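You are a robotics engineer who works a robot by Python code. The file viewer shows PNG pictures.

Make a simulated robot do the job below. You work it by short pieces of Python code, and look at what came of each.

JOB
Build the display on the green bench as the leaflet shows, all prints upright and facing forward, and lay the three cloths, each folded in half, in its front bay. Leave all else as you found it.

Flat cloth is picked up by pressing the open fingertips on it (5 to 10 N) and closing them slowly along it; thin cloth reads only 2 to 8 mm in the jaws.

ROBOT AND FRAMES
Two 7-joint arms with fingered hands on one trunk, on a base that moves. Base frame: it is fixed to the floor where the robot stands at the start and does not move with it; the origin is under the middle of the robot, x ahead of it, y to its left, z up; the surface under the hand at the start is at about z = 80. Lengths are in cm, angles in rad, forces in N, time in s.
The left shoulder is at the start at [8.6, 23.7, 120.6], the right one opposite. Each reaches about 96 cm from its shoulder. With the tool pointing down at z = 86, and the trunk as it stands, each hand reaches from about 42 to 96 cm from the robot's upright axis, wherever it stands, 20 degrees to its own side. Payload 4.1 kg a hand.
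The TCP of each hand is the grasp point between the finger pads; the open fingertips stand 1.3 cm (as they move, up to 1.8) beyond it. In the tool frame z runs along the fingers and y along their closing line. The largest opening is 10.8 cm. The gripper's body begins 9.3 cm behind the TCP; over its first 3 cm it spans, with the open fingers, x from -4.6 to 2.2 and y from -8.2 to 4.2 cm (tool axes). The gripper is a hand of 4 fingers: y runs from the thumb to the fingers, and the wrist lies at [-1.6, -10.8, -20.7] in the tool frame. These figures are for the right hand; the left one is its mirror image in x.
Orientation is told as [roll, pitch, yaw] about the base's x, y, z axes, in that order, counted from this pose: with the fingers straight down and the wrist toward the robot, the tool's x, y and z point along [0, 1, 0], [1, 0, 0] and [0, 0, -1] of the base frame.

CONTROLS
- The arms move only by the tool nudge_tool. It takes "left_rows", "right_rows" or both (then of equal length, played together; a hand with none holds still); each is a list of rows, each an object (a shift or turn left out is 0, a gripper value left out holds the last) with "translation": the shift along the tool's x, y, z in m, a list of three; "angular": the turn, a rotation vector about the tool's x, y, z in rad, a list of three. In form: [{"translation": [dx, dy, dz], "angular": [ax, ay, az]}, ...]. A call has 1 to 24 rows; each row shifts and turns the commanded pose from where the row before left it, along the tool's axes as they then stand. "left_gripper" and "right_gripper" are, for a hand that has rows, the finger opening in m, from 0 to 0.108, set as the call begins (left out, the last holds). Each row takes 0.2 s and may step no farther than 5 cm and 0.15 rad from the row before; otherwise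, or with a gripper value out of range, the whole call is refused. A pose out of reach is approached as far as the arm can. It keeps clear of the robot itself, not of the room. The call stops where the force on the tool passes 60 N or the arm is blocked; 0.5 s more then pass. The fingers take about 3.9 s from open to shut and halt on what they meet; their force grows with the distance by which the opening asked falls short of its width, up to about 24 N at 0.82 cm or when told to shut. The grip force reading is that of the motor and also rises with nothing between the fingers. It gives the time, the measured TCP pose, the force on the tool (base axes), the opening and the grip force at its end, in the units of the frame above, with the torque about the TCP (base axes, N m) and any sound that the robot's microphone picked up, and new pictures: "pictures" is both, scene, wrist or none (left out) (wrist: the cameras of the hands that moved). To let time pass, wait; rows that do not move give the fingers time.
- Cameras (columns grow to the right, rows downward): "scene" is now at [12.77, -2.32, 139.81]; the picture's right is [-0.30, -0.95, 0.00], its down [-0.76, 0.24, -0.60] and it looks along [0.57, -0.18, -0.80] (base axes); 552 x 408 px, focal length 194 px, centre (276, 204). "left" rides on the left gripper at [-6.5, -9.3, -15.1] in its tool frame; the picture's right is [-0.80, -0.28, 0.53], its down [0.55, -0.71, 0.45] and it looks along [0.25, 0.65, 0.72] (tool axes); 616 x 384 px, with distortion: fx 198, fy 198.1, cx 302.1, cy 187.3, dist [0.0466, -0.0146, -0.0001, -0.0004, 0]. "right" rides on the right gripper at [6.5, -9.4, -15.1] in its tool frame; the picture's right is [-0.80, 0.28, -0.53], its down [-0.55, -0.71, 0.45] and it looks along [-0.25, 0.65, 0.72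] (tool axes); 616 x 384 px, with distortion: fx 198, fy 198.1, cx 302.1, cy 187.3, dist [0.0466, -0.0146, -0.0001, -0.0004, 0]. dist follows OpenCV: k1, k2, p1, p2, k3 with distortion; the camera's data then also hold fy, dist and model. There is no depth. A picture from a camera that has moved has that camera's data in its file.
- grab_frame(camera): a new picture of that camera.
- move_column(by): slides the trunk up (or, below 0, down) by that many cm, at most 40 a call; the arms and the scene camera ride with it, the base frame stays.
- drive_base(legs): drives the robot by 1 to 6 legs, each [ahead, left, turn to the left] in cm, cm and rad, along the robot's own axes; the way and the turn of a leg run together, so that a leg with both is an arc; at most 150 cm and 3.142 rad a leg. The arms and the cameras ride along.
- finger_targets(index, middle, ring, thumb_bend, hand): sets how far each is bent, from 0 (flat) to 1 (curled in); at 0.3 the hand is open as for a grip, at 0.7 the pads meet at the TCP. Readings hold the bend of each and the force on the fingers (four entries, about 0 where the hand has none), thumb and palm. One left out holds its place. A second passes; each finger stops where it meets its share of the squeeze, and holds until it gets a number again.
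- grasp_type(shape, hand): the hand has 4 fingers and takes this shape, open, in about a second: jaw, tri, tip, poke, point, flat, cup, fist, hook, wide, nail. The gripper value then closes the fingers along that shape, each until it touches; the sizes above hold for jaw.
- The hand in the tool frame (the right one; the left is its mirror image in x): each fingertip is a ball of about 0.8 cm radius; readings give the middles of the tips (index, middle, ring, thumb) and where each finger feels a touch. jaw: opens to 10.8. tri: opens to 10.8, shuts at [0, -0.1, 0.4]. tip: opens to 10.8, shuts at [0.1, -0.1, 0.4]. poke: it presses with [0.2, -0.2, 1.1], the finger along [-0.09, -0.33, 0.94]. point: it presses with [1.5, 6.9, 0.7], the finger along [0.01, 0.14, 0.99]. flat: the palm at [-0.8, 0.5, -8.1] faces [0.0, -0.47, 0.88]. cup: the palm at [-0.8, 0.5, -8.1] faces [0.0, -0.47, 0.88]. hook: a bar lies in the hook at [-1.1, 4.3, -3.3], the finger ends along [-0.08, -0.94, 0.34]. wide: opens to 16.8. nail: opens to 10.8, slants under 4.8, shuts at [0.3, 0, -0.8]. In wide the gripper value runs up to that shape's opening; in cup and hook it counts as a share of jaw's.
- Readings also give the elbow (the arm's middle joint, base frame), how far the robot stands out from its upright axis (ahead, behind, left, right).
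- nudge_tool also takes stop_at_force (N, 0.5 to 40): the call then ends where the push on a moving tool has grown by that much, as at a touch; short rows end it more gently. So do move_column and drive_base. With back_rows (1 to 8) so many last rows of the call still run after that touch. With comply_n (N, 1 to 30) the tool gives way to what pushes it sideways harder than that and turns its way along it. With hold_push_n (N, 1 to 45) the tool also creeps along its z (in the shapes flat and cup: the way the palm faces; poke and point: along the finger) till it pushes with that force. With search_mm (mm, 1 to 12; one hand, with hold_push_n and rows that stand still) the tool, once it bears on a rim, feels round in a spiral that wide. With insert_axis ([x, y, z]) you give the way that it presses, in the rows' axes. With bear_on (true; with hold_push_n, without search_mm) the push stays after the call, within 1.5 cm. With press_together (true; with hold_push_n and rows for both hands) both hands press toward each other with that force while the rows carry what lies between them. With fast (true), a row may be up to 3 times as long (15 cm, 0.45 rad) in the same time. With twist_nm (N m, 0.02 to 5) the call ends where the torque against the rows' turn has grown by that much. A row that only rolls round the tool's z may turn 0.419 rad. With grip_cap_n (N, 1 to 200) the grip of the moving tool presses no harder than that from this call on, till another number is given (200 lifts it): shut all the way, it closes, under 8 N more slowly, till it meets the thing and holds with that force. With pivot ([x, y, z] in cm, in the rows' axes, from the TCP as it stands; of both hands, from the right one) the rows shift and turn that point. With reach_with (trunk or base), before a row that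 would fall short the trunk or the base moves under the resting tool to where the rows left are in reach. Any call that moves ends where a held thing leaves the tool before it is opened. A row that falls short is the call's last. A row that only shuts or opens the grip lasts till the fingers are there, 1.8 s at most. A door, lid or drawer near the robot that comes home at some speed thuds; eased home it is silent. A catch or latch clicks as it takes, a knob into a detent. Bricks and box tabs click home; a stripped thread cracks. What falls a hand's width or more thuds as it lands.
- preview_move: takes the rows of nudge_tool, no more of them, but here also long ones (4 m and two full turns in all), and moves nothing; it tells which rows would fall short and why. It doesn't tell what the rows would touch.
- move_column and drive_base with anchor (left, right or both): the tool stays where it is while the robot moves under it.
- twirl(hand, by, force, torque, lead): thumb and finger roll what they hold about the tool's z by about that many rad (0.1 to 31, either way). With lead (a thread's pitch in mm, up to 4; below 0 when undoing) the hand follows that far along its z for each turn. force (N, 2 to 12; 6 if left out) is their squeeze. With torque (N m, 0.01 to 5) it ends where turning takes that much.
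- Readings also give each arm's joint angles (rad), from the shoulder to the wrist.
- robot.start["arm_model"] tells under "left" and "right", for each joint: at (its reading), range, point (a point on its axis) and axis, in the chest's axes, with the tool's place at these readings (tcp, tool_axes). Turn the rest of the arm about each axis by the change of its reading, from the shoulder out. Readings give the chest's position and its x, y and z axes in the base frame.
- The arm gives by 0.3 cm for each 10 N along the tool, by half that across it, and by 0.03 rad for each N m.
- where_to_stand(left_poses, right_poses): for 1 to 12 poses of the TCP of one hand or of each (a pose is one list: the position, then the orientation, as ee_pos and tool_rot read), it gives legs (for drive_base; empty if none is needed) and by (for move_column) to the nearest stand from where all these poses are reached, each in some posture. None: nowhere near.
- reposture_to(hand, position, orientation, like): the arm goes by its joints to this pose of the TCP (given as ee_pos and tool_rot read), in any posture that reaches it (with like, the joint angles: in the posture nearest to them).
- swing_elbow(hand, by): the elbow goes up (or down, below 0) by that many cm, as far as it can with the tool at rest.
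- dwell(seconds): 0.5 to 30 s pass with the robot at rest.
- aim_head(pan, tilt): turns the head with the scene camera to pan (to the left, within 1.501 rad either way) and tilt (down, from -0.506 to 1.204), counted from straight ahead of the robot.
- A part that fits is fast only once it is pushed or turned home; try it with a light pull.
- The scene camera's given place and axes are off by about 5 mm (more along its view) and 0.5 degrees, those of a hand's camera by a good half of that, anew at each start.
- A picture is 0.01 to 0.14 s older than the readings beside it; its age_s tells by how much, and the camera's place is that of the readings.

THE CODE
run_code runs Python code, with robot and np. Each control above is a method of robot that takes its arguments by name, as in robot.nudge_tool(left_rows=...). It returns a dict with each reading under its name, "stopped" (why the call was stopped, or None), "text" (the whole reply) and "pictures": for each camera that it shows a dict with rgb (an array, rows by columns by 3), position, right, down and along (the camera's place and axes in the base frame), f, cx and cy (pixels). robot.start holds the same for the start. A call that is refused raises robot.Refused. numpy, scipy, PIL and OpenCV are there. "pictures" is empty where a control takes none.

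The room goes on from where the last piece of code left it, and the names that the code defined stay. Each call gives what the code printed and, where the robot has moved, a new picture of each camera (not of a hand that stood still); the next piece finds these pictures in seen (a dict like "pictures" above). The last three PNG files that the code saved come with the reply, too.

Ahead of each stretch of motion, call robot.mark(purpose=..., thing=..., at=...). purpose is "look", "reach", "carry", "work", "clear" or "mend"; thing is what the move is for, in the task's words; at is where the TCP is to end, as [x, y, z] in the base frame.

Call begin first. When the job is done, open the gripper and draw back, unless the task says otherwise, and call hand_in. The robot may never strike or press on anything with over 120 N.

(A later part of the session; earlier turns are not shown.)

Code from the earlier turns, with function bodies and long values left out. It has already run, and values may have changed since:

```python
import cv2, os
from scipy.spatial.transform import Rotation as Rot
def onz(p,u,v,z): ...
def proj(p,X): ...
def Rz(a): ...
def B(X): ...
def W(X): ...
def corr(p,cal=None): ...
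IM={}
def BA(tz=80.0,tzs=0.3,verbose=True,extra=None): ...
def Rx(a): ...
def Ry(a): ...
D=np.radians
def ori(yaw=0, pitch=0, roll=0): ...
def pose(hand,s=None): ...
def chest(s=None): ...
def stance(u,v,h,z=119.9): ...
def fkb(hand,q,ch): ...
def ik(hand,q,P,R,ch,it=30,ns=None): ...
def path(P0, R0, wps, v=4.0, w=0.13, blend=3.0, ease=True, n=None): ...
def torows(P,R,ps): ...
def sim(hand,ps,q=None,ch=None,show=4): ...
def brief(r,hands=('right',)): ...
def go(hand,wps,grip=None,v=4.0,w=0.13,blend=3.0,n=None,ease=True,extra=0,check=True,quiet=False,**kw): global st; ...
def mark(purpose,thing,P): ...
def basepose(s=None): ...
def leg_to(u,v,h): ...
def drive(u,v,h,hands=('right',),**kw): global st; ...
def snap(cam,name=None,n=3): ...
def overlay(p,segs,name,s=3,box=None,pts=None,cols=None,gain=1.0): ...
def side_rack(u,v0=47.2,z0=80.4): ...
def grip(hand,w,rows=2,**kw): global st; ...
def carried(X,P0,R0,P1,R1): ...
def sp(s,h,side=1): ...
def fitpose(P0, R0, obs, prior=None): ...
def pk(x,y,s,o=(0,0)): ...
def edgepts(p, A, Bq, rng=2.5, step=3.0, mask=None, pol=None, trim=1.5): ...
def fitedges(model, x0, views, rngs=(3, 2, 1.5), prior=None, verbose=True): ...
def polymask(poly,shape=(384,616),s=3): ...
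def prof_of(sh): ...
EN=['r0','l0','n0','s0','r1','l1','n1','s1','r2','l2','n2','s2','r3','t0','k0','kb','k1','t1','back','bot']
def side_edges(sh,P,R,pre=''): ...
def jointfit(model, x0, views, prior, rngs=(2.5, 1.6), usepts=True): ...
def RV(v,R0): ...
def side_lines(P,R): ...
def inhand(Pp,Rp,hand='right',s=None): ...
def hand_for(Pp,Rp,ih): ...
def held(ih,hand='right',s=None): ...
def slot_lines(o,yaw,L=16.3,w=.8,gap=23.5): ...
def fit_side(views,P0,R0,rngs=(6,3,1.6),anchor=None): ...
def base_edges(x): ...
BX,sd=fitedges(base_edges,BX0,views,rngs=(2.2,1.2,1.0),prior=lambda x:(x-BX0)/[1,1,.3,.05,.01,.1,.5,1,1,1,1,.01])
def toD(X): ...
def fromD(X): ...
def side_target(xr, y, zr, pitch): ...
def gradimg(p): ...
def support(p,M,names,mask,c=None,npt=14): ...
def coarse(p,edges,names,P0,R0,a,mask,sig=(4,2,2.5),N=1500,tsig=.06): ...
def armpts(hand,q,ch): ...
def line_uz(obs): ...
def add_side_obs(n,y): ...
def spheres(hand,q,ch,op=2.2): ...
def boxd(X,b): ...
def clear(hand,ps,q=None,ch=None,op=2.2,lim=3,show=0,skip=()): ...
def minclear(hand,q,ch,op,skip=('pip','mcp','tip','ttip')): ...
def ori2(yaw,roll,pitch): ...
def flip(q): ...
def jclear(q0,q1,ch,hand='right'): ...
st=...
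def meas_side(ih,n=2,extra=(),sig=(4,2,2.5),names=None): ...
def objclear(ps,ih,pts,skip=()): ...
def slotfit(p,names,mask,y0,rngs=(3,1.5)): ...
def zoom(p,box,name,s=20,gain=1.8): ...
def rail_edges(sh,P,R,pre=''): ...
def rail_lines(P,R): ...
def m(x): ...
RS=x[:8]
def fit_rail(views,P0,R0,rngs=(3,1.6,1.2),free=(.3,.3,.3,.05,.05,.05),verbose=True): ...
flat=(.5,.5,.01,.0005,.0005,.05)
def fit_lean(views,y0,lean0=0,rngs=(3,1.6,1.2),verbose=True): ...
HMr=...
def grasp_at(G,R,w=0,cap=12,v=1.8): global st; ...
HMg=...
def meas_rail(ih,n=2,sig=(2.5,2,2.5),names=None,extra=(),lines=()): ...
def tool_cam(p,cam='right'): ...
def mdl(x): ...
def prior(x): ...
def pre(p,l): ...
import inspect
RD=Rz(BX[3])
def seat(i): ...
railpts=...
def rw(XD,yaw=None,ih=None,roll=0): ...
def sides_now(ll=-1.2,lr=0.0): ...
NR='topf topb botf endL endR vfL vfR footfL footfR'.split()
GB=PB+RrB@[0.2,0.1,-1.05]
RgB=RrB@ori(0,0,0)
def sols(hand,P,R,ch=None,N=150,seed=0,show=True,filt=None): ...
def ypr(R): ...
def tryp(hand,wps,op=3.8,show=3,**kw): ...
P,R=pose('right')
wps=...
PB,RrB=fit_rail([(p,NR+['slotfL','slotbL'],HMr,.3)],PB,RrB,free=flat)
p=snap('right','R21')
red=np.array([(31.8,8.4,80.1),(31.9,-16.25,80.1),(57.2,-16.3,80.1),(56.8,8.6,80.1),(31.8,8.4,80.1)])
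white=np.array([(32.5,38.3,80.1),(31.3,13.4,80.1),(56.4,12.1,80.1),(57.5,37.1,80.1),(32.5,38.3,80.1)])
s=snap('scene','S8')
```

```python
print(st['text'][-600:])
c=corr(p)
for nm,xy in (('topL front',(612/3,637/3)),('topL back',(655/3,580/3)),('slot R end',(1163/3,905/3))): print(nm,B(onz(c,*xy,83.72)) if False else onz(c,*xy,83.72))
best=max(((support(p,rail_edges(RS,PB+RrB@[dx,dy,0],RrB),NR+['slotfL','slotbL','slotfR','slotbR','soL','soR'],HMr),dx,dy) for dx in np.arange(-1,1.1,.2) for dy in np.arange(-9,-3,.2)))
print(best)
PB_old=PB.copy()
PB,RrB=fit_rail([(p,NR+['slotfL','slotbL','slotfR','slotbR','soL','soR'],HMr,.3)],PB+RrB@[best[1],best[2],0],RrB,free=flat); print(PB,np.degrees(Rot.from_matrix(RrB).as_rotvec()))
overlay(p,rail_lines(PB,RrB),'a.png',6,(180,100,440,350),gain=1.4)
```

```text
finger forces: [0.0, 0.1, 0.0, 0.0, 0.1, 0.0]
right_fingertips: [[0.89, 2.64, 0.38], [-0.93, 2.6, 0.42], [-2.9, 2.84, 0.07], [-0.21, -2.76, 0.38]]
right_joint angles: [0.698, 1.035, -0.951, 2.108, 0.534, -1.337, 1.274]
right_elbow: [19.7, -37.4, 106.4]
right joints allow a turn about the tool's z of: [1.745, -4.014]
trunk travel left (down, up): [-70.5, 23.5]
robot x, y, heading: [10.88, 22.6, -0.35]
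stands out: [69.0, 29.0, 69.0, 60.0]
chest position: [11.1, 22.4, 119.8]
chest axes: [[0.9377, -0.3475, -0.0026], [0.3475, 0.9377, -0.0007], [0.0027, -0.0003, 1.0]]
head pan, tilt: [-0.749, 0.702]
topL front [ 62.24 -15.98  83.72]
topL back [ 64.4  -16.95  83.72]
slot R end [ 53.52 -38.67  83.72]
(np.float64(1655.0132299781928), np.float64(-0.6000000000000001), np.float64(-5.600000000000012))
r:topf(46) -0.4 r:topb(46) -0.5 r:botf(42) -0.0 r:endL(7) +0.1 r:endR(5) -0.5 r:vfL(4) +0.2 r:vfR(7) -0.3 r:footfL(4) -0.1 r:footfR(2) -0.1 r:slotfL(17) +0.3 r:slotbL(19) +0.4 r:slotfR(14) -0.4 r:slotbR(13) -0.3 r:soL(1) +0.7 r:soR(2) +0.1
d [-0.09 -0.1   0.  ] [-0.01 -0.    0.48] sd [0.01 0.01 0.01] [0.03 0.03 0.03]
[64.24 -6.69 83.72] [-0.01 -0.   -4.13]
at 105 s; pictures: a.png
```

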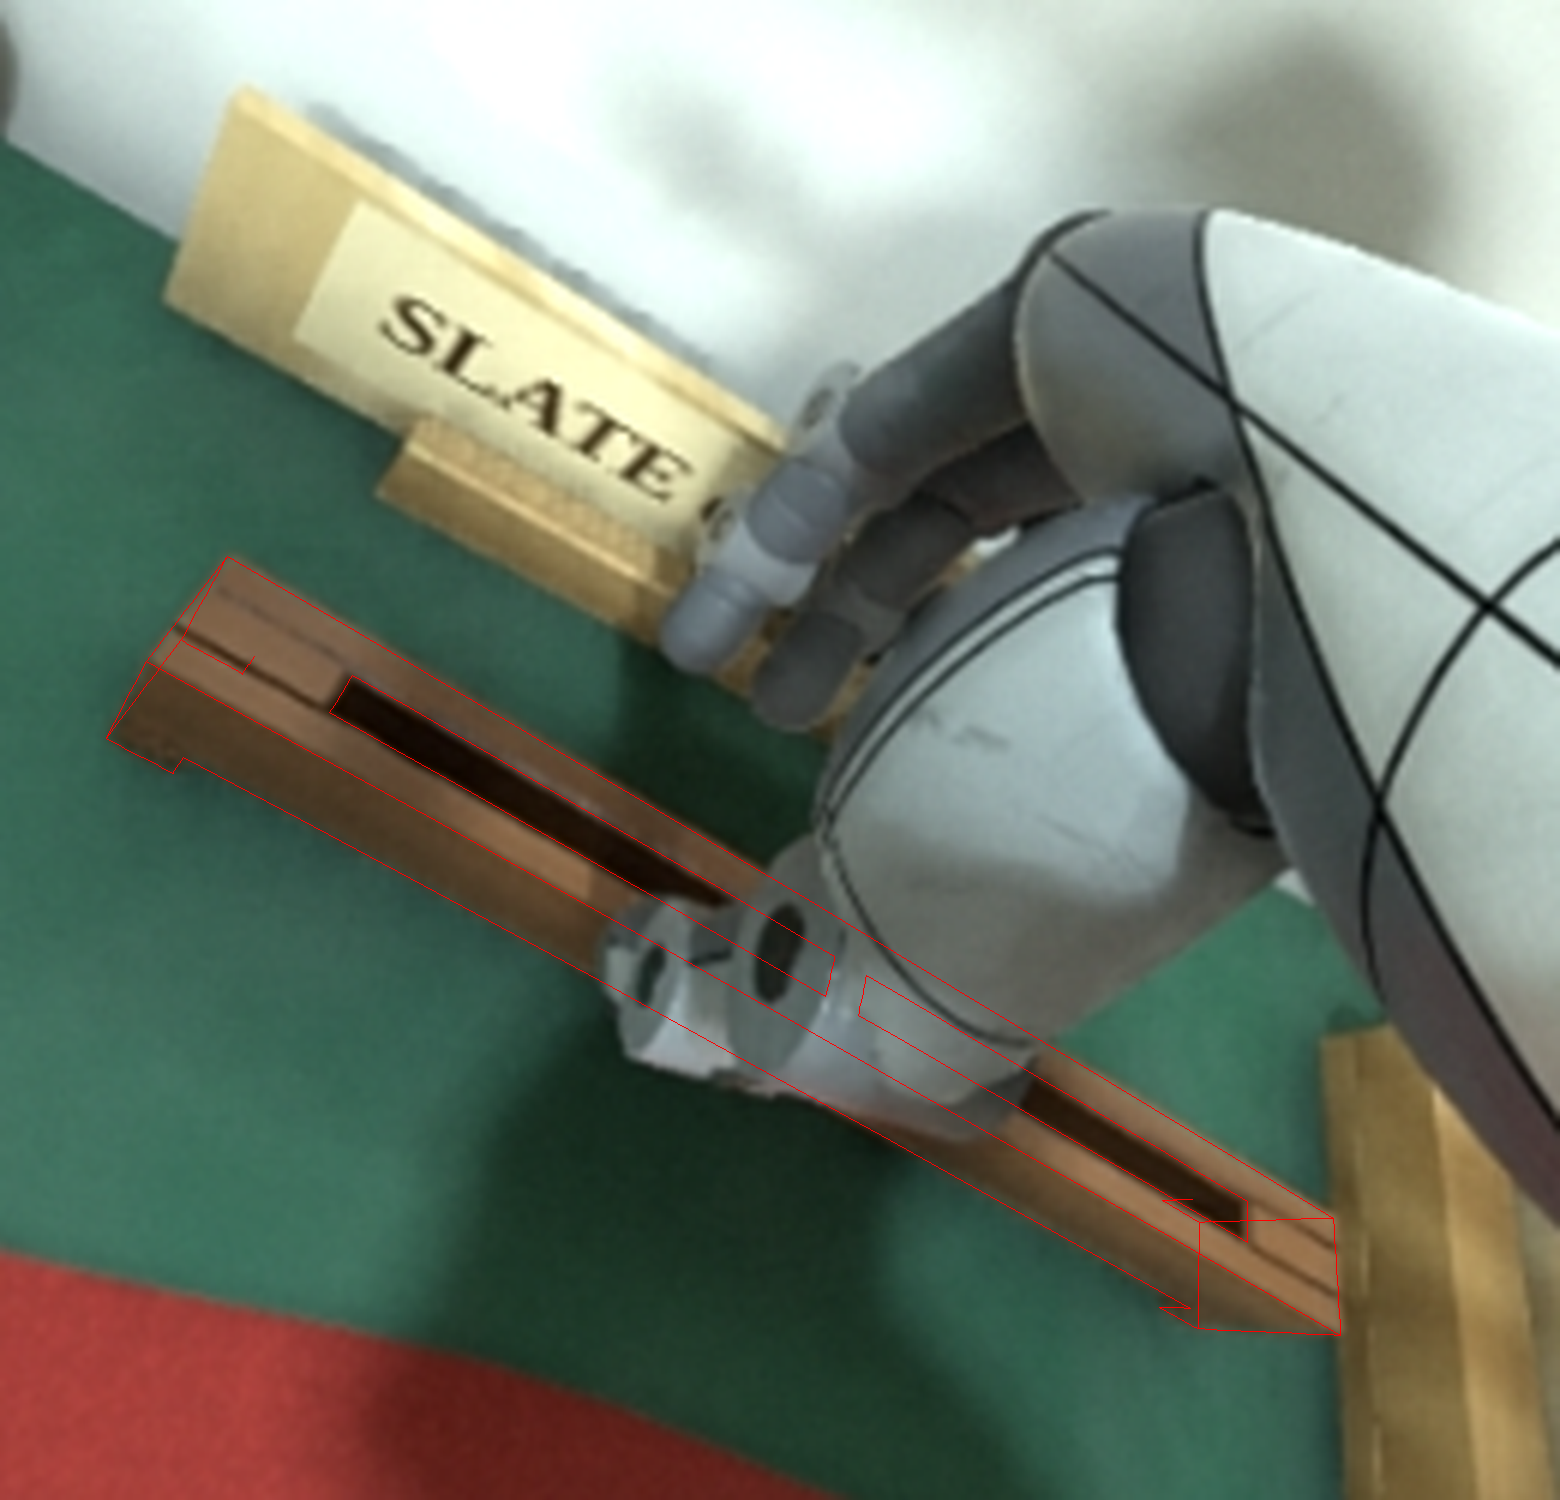

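```python
GB=PB+RrB@[0.15,0.15,-1.05]; RgB=RrB@ori(0,0,0)
wps=[(GB+[0,0,3.6],RgB),(GB,RgB)]
tryp('right',wps,v=2.2,blend=1.2,show=0)
mark('reach','second rail',GB)
go('right',wps,v=2.2,blend=1.2)
p=snap('right','R22',2)
NRS=NR+['slotfL','slotbL','slotfR','slotbR','soL','soR']
PB2,RB2=fit_rail([(p,NRS,HMr,.3)],PB,RrB,free=flat)
sp0=support(p,rail_edges(RS,PB2,RB2),NRS,HMr); print(PB2,sp0)
overlay(p,rail_lines(PB2,RB2),'a.png',4,(90,50,490,384),gain=1.3)
```

```text
rows 7 ikerr 0.0 [(('pip', 'sign'), (0.6, 6)), (('tip', 'table'), (1.5, 6)), (('ttip', 'table'), (1.6, 6)), (('tip', 'sign'), (2.0, 3))]
every row is in reach
t 107.2 stopped: None | base [10.88, 22.6, -0.35]
right P [64.39 -6.53 82.63] z_t [-0. -0. -1.] y_t [ 1.   -0.08 -0.  ] F [ 0.5  0.7 -1.3] M [0.03 0.07 0.  ] w 3.81 gf 0.0
   q [0.576, 1.084, -0.932, 2.018, 0.483, -1.159, 1.215] elb [ 28. -30. 105.] ff [0.0, 0.0, 0.2, 0.0, 0.0, 0.0]
  > right joints allow a turn about the tool's z of: [1.92, -4.014]
r:topf(80) -0.5 r:topb(60) -0.6 r:botf(48) +0.0 r:endL(9) +0.4 r:endR(7) -0.3 r:vfL(9) +0.3 r:vfR(9) -0.4 r:footfL(6) -0.2 r:footfR(3) +0.1 r:slotfL(43) +0.6 r:slotbL(35) +0.7 r:slotfR(10) -0.1 r:slotbR(8) -0.4 r:soL(3) -0.1 r:soR(1) +0.9
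d [ 0.04 -0.02 -0.  ] [ 0.   -0.01 -0.02] sd [0.01 0.01 0.01] [0.03 0.03 0.03]
[64.28 -6.71 83.72] 1917.6146525311208
at 107 s; pictures: scene, right, a.png
```

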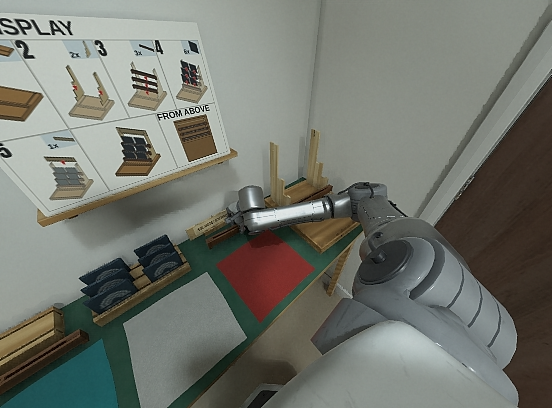

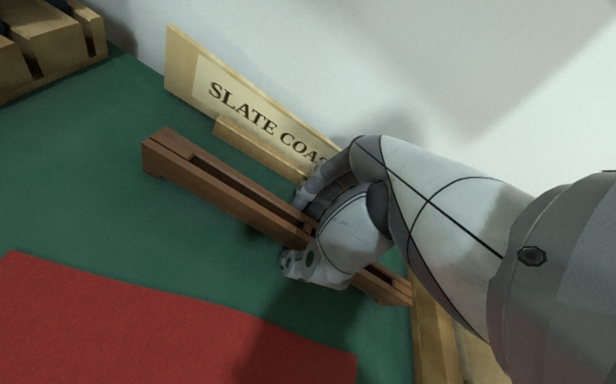

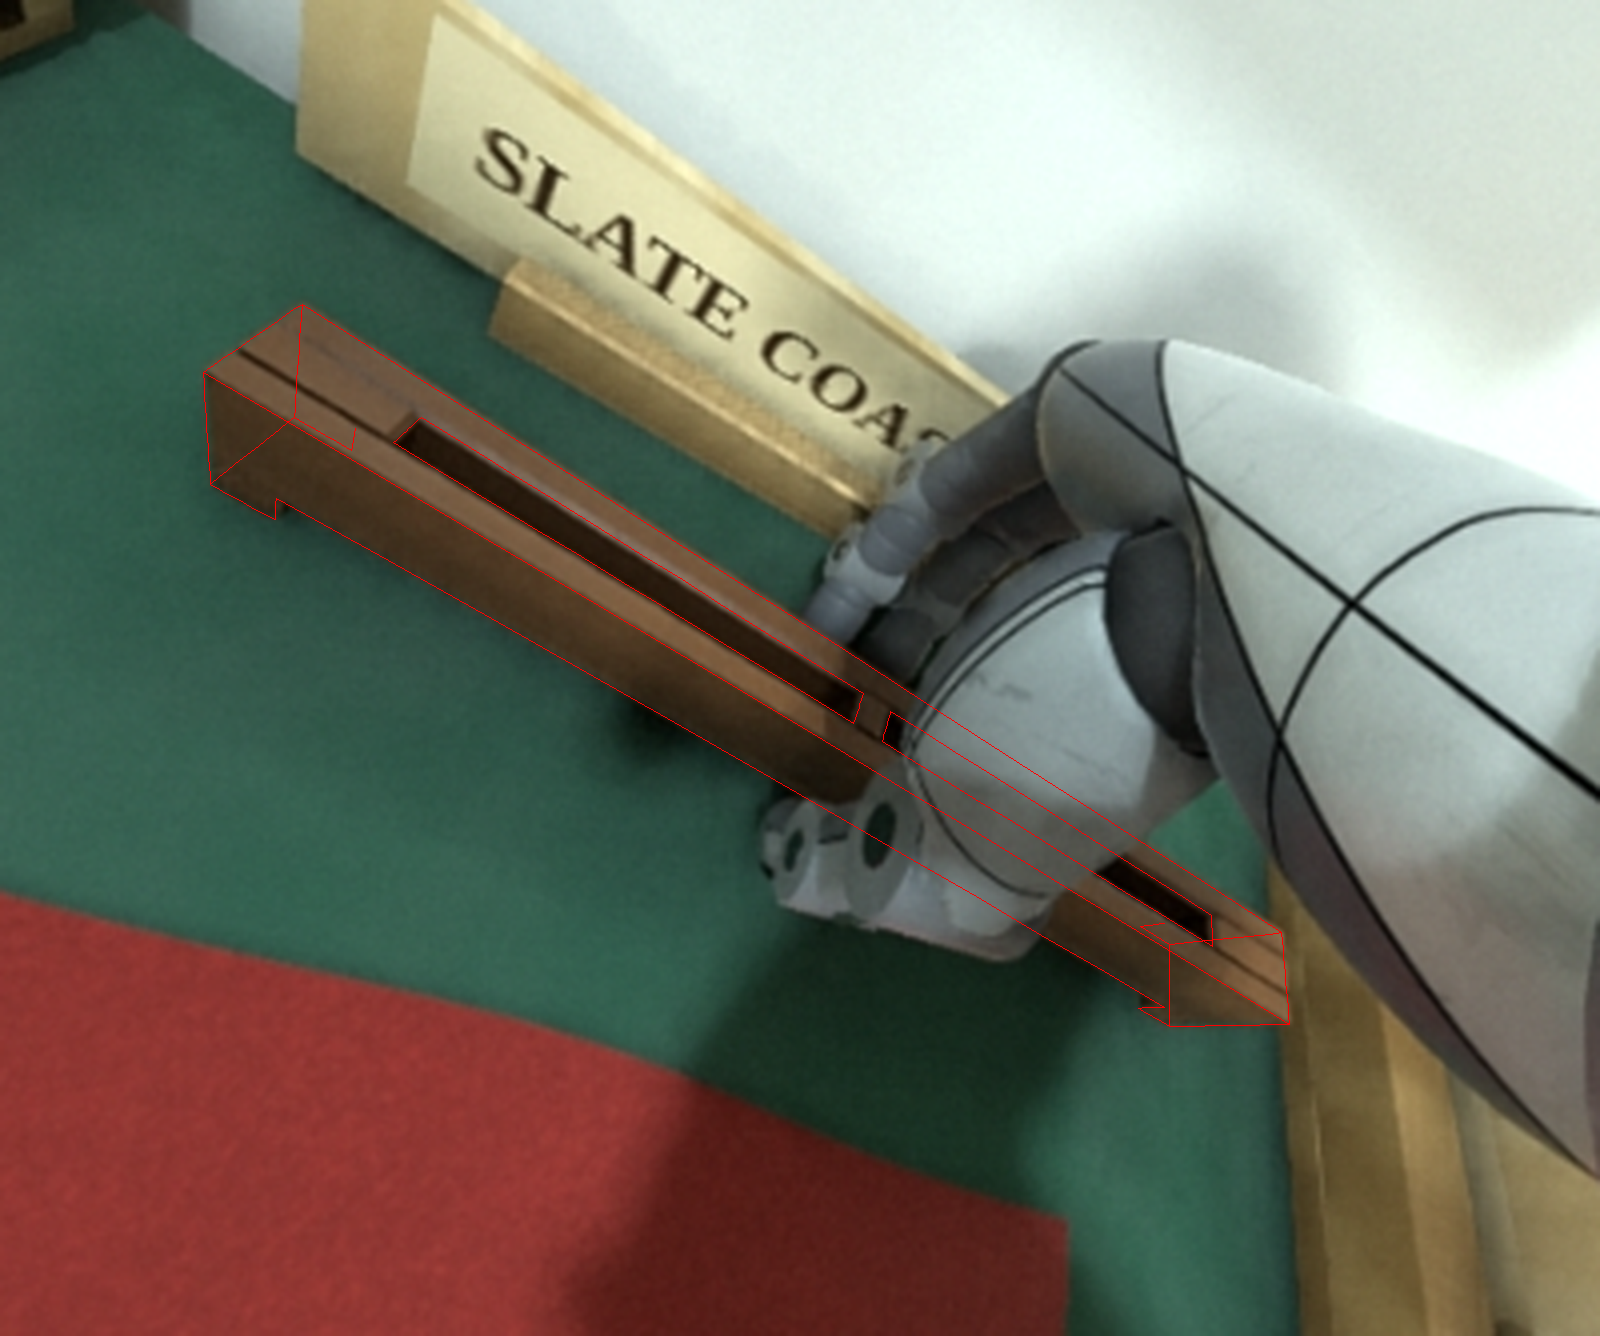

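```python
grip('right',0,rows=2,grip_cap_n=12)
ih2=inhand(PB2,RB2); ih2,p=meas_rail(ih2,names=NR,sig=(1,1,1)); print(ih2[0])
def rwp(XD,ih,yaw=0,pitch=0,roll=0): return hand_for(fromD(XD),RD@Rz(D(yaw))@Ry(-D(pitch))@Rx(D(roll)),ih)
print(toD(PB2))
for a in [(0,0,0),(0,10,0),(0,15,5)]:
    wps=[rwp(toD(PB2)+[-.8,0,4.5],ih2),rwp([2,39,12.5],ih2,a[0],a[1]*.7,a[2]*.7),rwp([2.5,24,13.6],ih2,*a),rwp([5.1,11.8,13.3],ih2)]
    ps,q=tryp('right',wps,op=2.2,v=3.6,show=3); objclear(ps,ih2,railpts,skip=('table',))
```

```text
t 109.1 stopped: None | base [10.88, 22.6, -0.35]
right P [64.4  -6.55 82.64] z_t [-0. -0. -1.] y_t [ 1.   -0.08 -0.  ] F [ 0.2  1.1 -0.9] M [-0.1   0.03 -0.03] w 1.89 gf 12.4
   q [0.574, 1.084, -0.932, 2.018, 0.483, -1.159, 1.215] elb [ 28. -30. 105.] ff [5.5, 2.8, 2.4, 0.0, 11.0, 0.0]
  > left_mean force: [0.88, -0.97, 1.14]
  > right_mean force: [0.79, 0.63, -1.02]
  > right_touch: [[0.9, 0.77, 0.41], [-1.0, 0.72, 0.38], [-2.74, 0.82, 0.06], [-0.08, -1.41, 0.25]]
  > right joints allow a turn about the tool's z of: [1.92, -4.014]
   tips [[0.9, 1.39, 0.38], [-0.98, 1.44, 0.43], [-2.78, 1.39, 0.09], [-0.1, -1.98, 0.32]]
r:topf(80) +0.0 r:topb(64) -0.1 r:botf(52) +0.2 r:endL(10) +0.2 r:endR(7) -0.0 r:vfL(9) +0.4 r:vfR(10) -0.1 r:footfL(6) -0.1 r:footfR(3) +0.1
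d [-0.   -0.    0.04] [-0.02  0.23  0.05] sd [0.02 0.03 0.02] [0.18 0.21 0.1 ]
underside at sides L [ 9.62 56.51 -2.19] R [ 9.5  32.91 -2.4 ] rot [ 0.5   0.44 -0.29] [[0.9, 1.39, 0.38], [-0.98, 1.44, 0.43], [-2.78, 1.39, 0.09], [-0.1, -1.98, 0.32]]
[-0.24 -0.26 -1.17]
[ 9.74 44.76  0.36]
2 [62.3 -7.5 88.6] [ 0.6   1.19 -0.88  2.15  0.58 -1.23  1.22] elb [ 27. -32. 109.] err 0.0
5 [ 56.7 -12.5  94.5] [ 0.5   1.48 -0.75  2.34  0.72 -1.14  1.24] elb [ 20. -36. 117.] err 0.0
8 [ 55.9 -22.3  95.5] [ 0.34  1.72 -0.69  2.22  0.85 -0.81  1.12] elb [ 15. -37. 125.] err 0.0
11 [ 56.5 -32.3  95.7] [ 0.31  1.82 -0.72  2.    1.1  -0.57  0.83] elb [ 13. -36. 128.] err 0.0
14 [ 57.4 -39.   95.5] [ 0.36  1.79 -0.74  1.81  1.38 -0.54  0.5 ] elb [ 14. -37. 127.] err 0.0
rows 15 ikerr 0.0 [(('pip', 'sLc'), (0.2, 10)), (('tip', 'sLc'), (1.3, 10)), (('pip', 'sign'), (1.5, 0)), (('tip', 'sLb'), (2.4, 9)), (('ttip', 'table'), (2.6, 0)), (('tip', 'table'), (2.6, 0))]
every row is in reach
obj [('sLb', (0.6, 6)), ('sRb', (0.9, 14)), ('sLc', (1.0, 14)), ('sRc', (1.0, 14)), ('rail1', (2.8, 4)), ('sign', (3.8, 0))]
2 [62.3 -7.5 88.6] [ 0.59  1.19 -0.88  2.16  0.54 -1.22  1.23] elb [ 27. -32. 109.] err 0.0
5 [ 56.8 -12.5  94.5] [ 0.4   1.48 -0.73  2.37  0.51 -1.09  1.33] elb [ 19. -36. 117.] err 0.0
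8 [ 56.1 -22.3  95.5] [ 0.14  1.74 -0.61  2.23  0.48 -0.67  1.38] elb [ 13. -37. 125.] err 0.0
11 [ 56.6 -32.3  95.7] [ 0.17  1.85 -0.67  2.02  0.83 -0.43  1.07] elb [ 13. -36. 129.] err 0.0
14 [ 57.4 -39.   95.5] [ 0.36  1.79 -0.74  1.81  1.38 -0.54  0.5 ] elb [ 14. -37. 127.] err 0.0
rows 15 ikerr 0.0 [(('pip', 'sLc'), (0.8, 10)), (('tip', 'sLc'), (1.1, 10)), (('pip', 'sign'), (1.5, 0)), (('ttip', 'table'), (2.6, 0)), (('tip', 'table'), (2.6, 0)), (('tip', 'sLb'), (2.8, 10)), (('ttip', 'sLb'), (2.8, 10))]
every row is in reach
obj [('sLb', (0.7, 5)), ('sRb', (0.9, 14)), ('sLc', (1.0, 14)), ('sRc', (1.0, 14)), ('rail1', (2.7, 4)), ('sign', (3.8, 0))]
2 [62.3 -7.5 88.6] [ 0.57  1.2  -0.87  2.16  0.53 -1.2   1.24] elb [ 26. -32. 109.] err 0.0
5 [ 56.8 -12.5  94.6] [ 0.3   1.5  -0.68  2.36  0.42 -0.98  1.39] elb [ 17. -37. 117.] err 0.0
8 [ 56.2 -22.3  95.6] [-0.06  1.74 -0.47  2.19  0.29 -0.52  1.55] elb [ 12. -37. 125.] err 0.0
11 [ 56.7 -32.2  95.7] [ 0.07  1.86 -0.64  1.99  0.71 -0.3   1.2 ] elb [ 12. -36. 129.] err 0.0
14 [ 57.4 -39.   95.5] [ 0.39  1.79 -0.78  1.81  1.38 -0.53  0.5 ] elb [ 14. -36. 128.] err 0.0
rows 15 ikerr 0.0 [(('tip', 'sLc'), (1.0, 10)), (('pip', 'sLc'), (1.2, 10)), (('pip', 'sign'), (1.5, 0)), (('ttip', 'table'), (2.6, 0)), (('tip', 'table'), (2.6, 0)), (('ttip', 'sLb'), (2.7, 10)), (('tip', 'sLb'), (2.9, 9))]
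every row is in reach
obj [('sLb', (0.3, 6)), ('sRb', (0.8, 13)), ('sLc', (1.0, 14)), ('sRc', (1.0, 14)), ('rail1', (2.3, 4)), ('sign', (3.8, 0))]
at 109 s; pictures: scene, right, a.png
```

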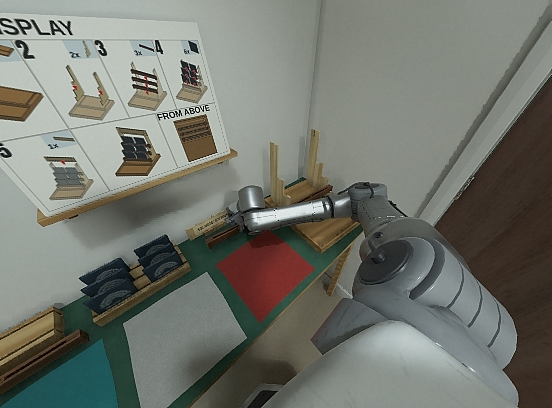

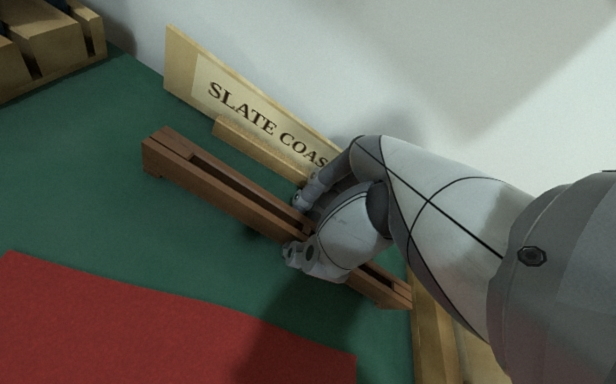

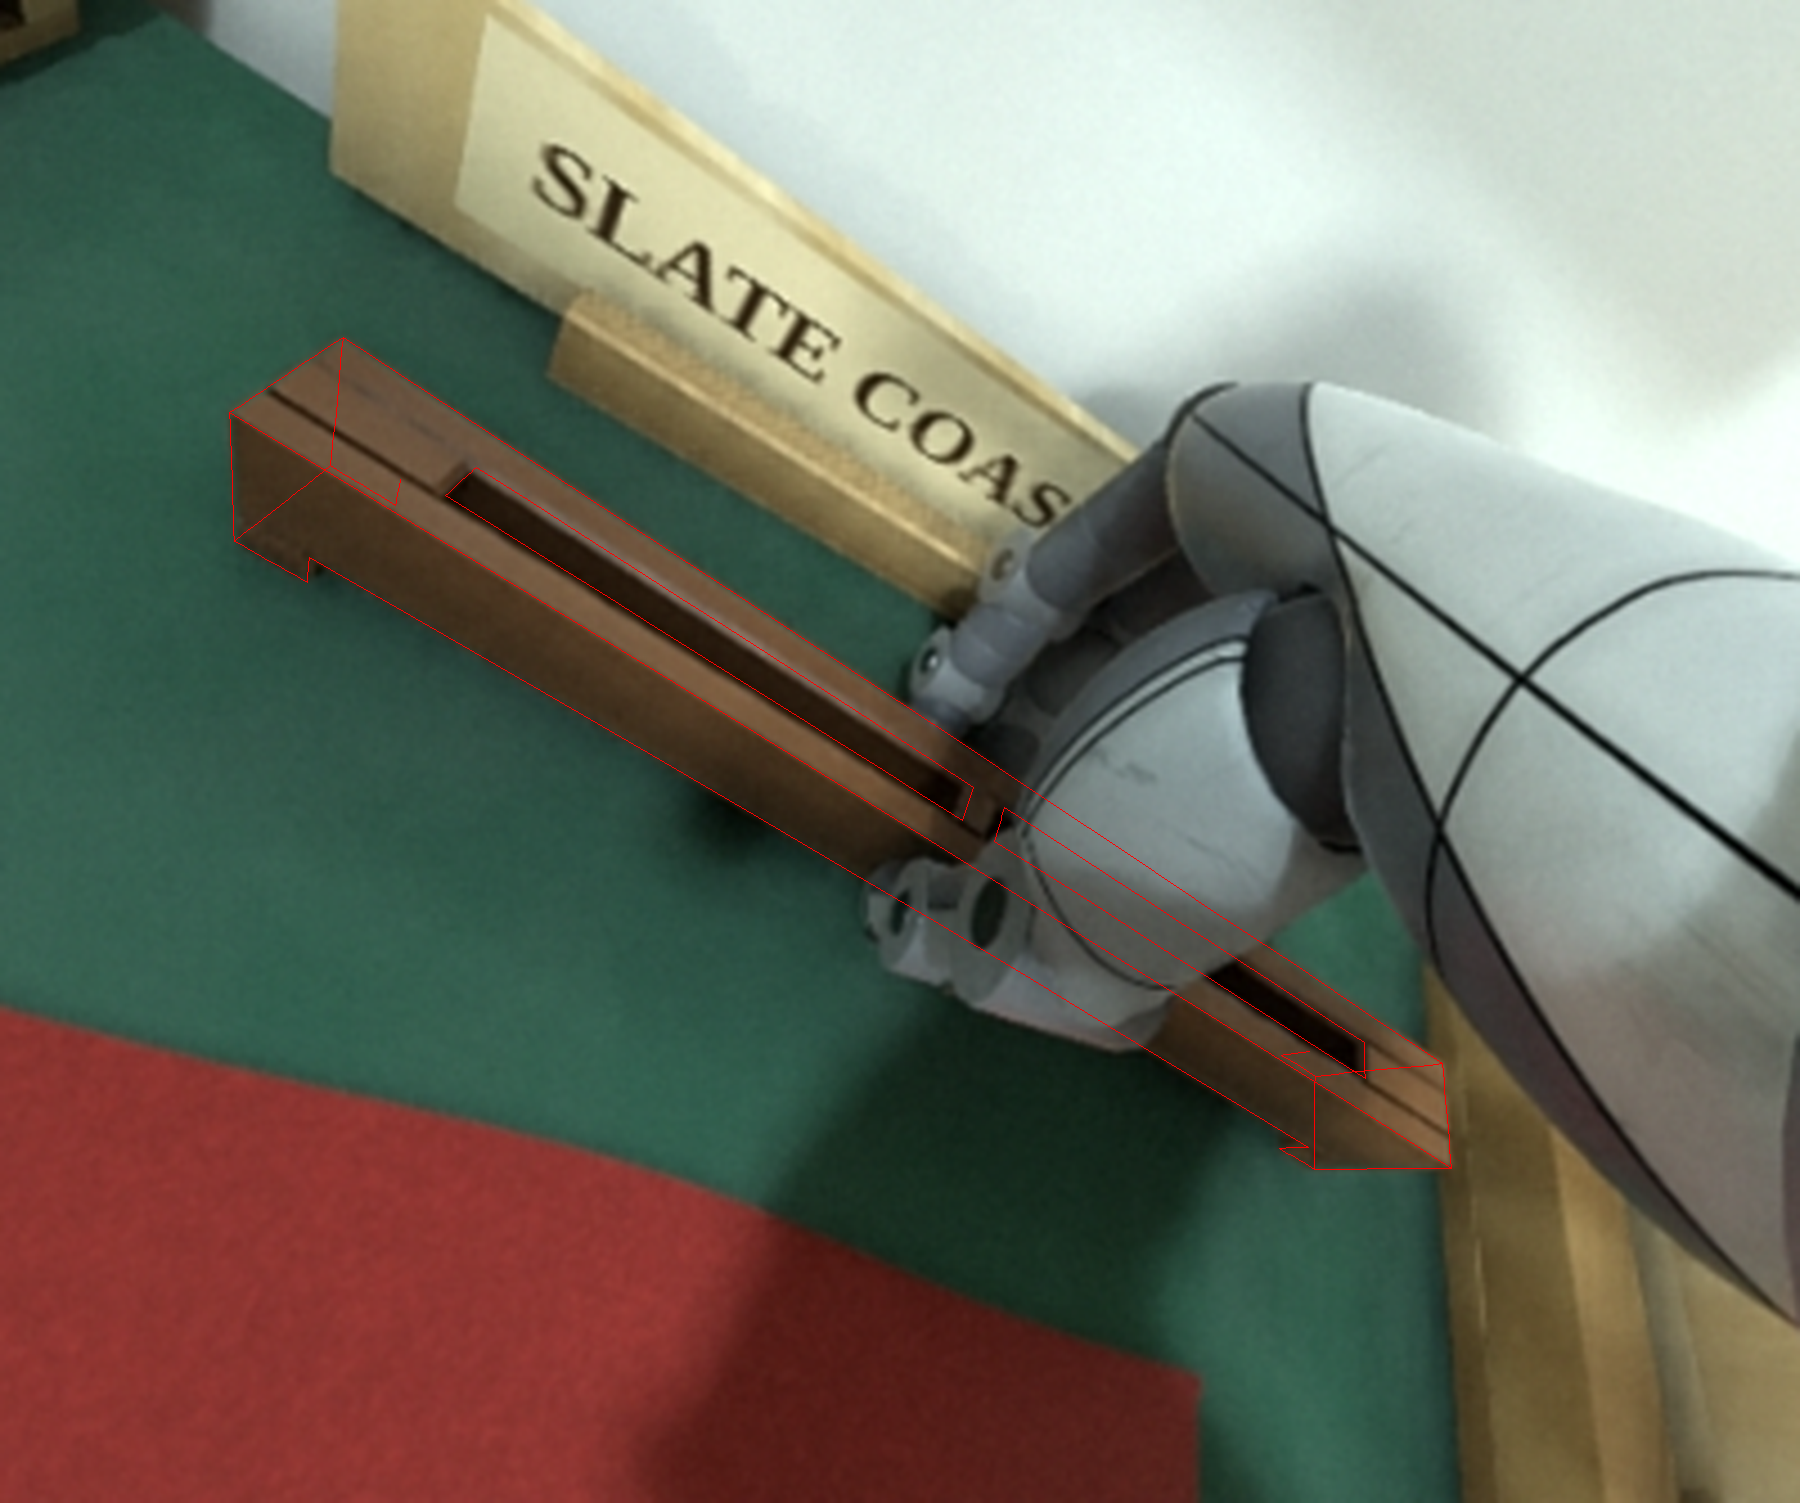

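```python
wps=[rwp(toD(PB2)+[-1,.3,4.5],ih2),rwp([0.3,40,13.8],ih2),rwp([0.3,21,14.8],ih2),rwp([4.8,11.8,14.2],ih2)]
ps,q=tryp('right',wps,op=2.2,v=3.6,show=0); objclear(ps,ih2,railpts,skip=('table',))
mark('carry','second rail',wps[-1][0])
go('right',wps,v=3.6)
ih2b,p=meas_rail(ih2,names=NR,lines=sides_now()[2:],sig=(3,2,4)); IM['R23']=p
```

```text
rows 16 ikerr 0.0 [(('pip', 'sign'), (1.5, 0)), (('ttip', 'table'), (2.6, 0)), (('tip', 'table'), (2.6, 0)), (('pip', 'sLc'), (2.6, 11))]
every row is in reach
obj [('sRc', (1.3, 15)), ('sLc', (1.3, 15)), ('sLb', (1.8, 15)), ('sRb', (1.8, 15)), ('rail1', (3.8, 4)), ('sign', (3.9, 0))]
t 113.5 stopped: None | base [10.88, 22.6, -0.35]
right P [ 57.17 -39.03  96.24] z_t [ 0.01 -0.01 -1.  ] y_t [ 1.   -0.07  0.01] F [-2.1  0.3 -1.5] M [ 0.25 -0.23 -0.02] w 1.7 gf 11.8
   q [0.323, 1.822, -0.703, 1.827, 1.414, -0.529, 0.485] elb [ 14. -36. 128.] ff [5.6, 3.0, 2.4, 0.0, 11.1, 0.0]
  > right_touch: [[0.92, 0.8, 0.38], [-0.94, 0.69, 0.33], [-2.72, 0.8, 0.04], [-0.11, -1.42, 0.26]]
  > right joints allow a turn about the tool's z of: [2.793, 0.0]
r:topf(65) +0.0 r:topb(54) -0.0 r:botf(55) +0.1 r:endL(9) +0.2 r:endR(7) -0.0 r:vfL(9) +0.3 r:vfR(10) -0.0 r:footfL(6) -0.2 r:footfR(2) +0.2
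d [ 0.03 -0.01  0.03] [0.27 1.61 0.05] sd [0.02 0.03 0.02] [0.18 0.21 0.11]
underside at sides L [ 4.92 23.61 11.38] R [ 4.81  0.01 11.19] rot [ 0.45 -0.9  -0.29] [[0.9, 1.39, 0.38], [-0.98, 1.44, 0.43], [-2.62, 1.24, 0.09], [-0.1, -1.98, 0.32]]
at 114 s; pictures: scene, right, a.png
```

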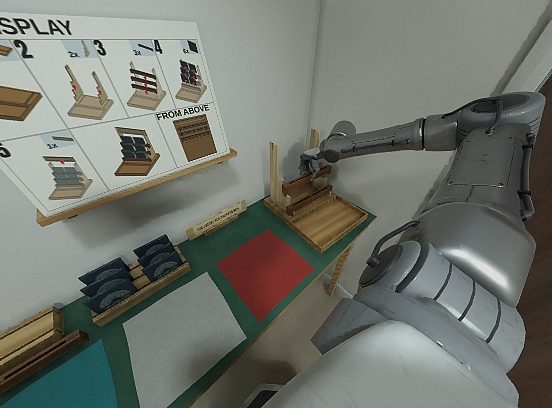

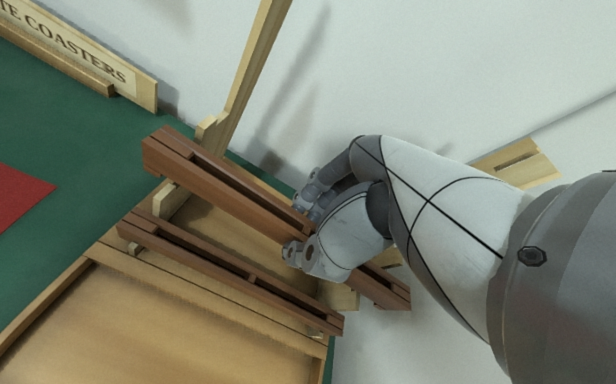

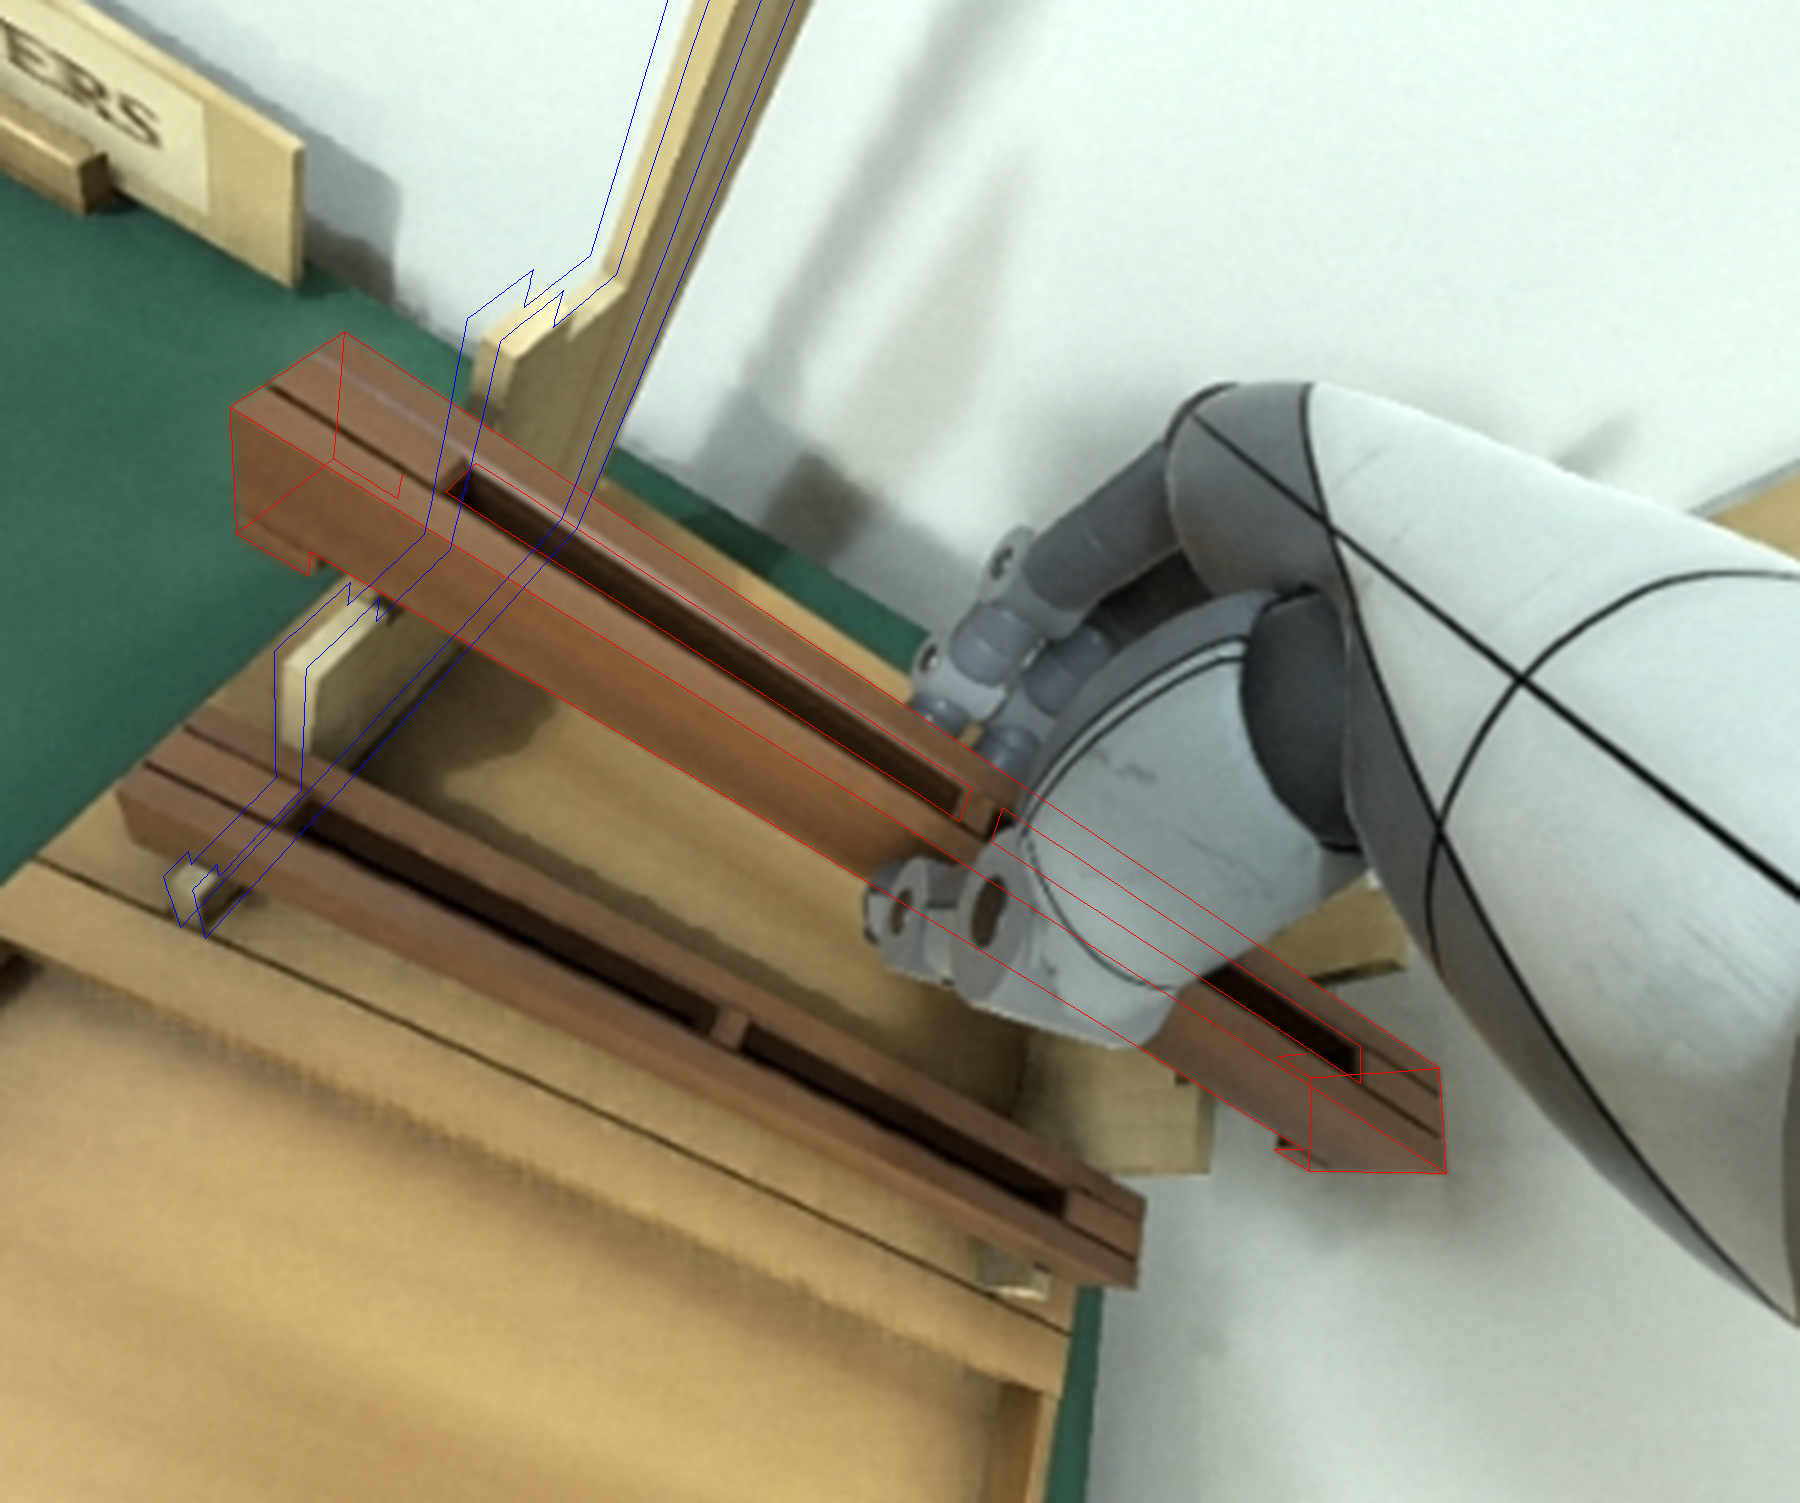

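```python
print(EN)
p=IM['R23']
rm=polymask if False else None
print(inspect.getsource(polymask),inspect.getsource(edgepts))
P1,R1_=fit_rail([(p,NR,HMg,.3)],fromD([1.85,11.8,4.55]),RD,free=(.3,.3,.3,.02,.02,.02)); print(toD(P1),np.degrees(Rot.from_matrix(RD.T@R1_).as_rotvec()))
overlay(p,rail_lines(P1,R1_)+sides_now(0,0),'a.png',4.5,(90,0,560,384),gain=1.3)
```

```text
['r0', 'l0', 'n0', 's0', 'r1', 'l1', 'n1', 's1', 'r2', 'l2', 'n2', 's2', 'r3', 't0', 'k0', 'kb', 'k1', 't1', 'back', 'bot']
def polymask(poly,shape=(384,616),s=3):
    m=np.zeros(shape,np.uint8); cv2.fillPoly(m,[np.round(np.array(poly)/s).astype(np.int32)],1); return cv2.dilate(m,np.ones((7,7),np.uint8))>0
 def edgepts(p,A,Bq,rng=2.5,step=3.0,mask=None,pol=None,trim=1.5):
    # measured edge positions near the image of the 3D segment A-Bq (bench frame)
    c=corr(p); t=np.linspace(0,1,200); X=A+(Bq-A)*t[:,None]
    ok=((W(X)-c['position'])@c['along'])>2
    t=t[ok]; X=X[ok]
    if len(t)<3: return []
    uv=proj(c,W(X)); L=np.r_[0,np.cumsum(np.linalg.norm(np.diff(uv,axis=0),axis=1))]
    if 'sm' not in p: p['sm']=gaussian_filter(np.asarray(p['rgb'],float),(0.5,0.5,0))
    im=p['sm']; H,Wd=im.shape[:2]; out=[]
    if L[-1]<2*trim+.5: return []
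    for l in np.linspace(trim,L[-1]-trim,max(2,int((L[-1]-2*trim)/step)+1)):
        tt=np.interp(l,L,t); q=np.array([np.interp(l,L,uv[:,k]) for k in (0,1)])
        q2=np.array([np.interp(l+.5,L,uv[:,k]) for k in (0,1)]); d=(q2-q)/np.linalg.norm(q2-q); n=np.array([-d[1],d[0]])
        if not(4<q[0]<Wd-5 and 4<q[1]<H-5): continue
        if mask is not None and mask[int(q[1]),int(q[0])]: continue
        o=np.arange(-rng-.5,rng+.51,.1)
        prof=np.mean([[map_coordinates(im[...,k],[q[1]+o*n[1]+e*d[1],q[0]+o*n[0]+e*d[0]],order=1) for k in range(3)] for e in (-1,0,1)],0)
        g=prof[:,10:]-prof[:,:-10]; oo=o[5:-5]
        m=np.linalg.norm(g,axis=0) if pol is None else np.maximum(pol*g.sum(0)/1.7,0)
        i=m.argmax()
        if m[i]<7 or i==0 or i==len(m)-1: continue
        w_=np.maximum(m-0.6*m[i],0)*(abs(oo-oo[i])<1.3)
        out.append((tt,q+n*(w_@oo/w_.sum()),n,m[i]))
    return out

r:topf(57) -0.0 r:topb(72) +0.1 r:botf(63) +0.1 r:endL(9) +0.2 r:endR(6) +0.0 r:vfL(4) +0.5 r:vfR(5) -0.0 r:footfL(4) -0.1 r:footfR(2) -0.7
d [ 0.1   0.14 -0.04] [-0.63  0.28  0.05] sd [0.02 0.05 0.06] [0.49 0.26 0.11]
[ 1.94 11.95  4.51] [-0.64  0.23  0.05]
at 114 s; pictures: none, as the robot has not moved
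```

```python
hl=np.zeros((384,616),np.uint8)
def maskof(p,P,R,base=None,grow=2):
    c=corr(p); X=np.array([P+R@[a*1.11,b*13.55,z] for a in(-1,1) for b in np.linspace(-1,1,9) for z in (0,-3.63)])
    m=np.zeros((384,616),np.uint8); cv2.fillConvexPoly(m,cv2.convexHull(np.round(proj(c,W(X))).astype(np.int32)),1)
    m=cv2.dilate(m,np.ones((2*grow+1,)*2,np.uint8))>0
    return m if base is None else m|base
mk=maskof(p,P1,R1_,maskof(p,*held(ih2b),HMg))
PL,RL=fit_lean([(p,['r1','r1_','l1','l1_','r2','r2_','l2','l2_','s2_','r3','r3_','back_','r0','r0_'],mk,.3)],BX[6])
PRr,RRr=fit_lean([(p,['r1','l1','r0','r3','t0','t1','k0','k1','back'],mk,.3)],0)
for nm,(P_,R_) in (('L',(PL,RL)),('R',(PRr,RRr))): print(nm,[toD(P_+R_@[2.93+4.23*i,0,3.76+5.94*i]) for i in range(3)])
overlay(p,rail_lines(P1,R1_)+side_lines(PL,RL)+side_lines(PRr,RRr),'a.png',3.6,(90,0,570,384),gain=1.3)
```

```text
r:r1(4) +0.1 r:r1_(4) -0.3 r:l1(5) -0.0 r:l1_(5) -0.3 r:r2(4) +0.1 r:r2_(3) -0.1 r:l2(6) +0.3 r:l2_(5) -0.0 r:s2_(6) -0.0 r:r3(37) +0.1 r:r3_(39) -0.1 r:back_(55) -0.3 r:r0(1) +0.1 r:r0_(3) +0.1
lean (+ = top to the right) -0.24 [-0.05 -0.04 -0.16]
r:r1(4) -0.4 r:l1(3) +0.1 r:r0(5) +0.4 r:r3(11) -0.0 r:t0(8) -0.0 r:t1(4) -0.1 r:k0(17) -0.8 r:k1(15) -0.5 r:back(21) +0.0
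lean (+ = top to the right) -2.09 [-0.25 -0.02  0.05]
L [array([ 3.  , 23.55,  1.65]), array([ 7.23, 23.58,  7.59]), array([11.46, 23.6 , 13.53])]
R [array([2.8 , 0.08, 1.86]), array([7.03, 0.3 , 7.79]), array([11.26,  0.52, 13.73])]
at 114 s; pictures: a.png
```

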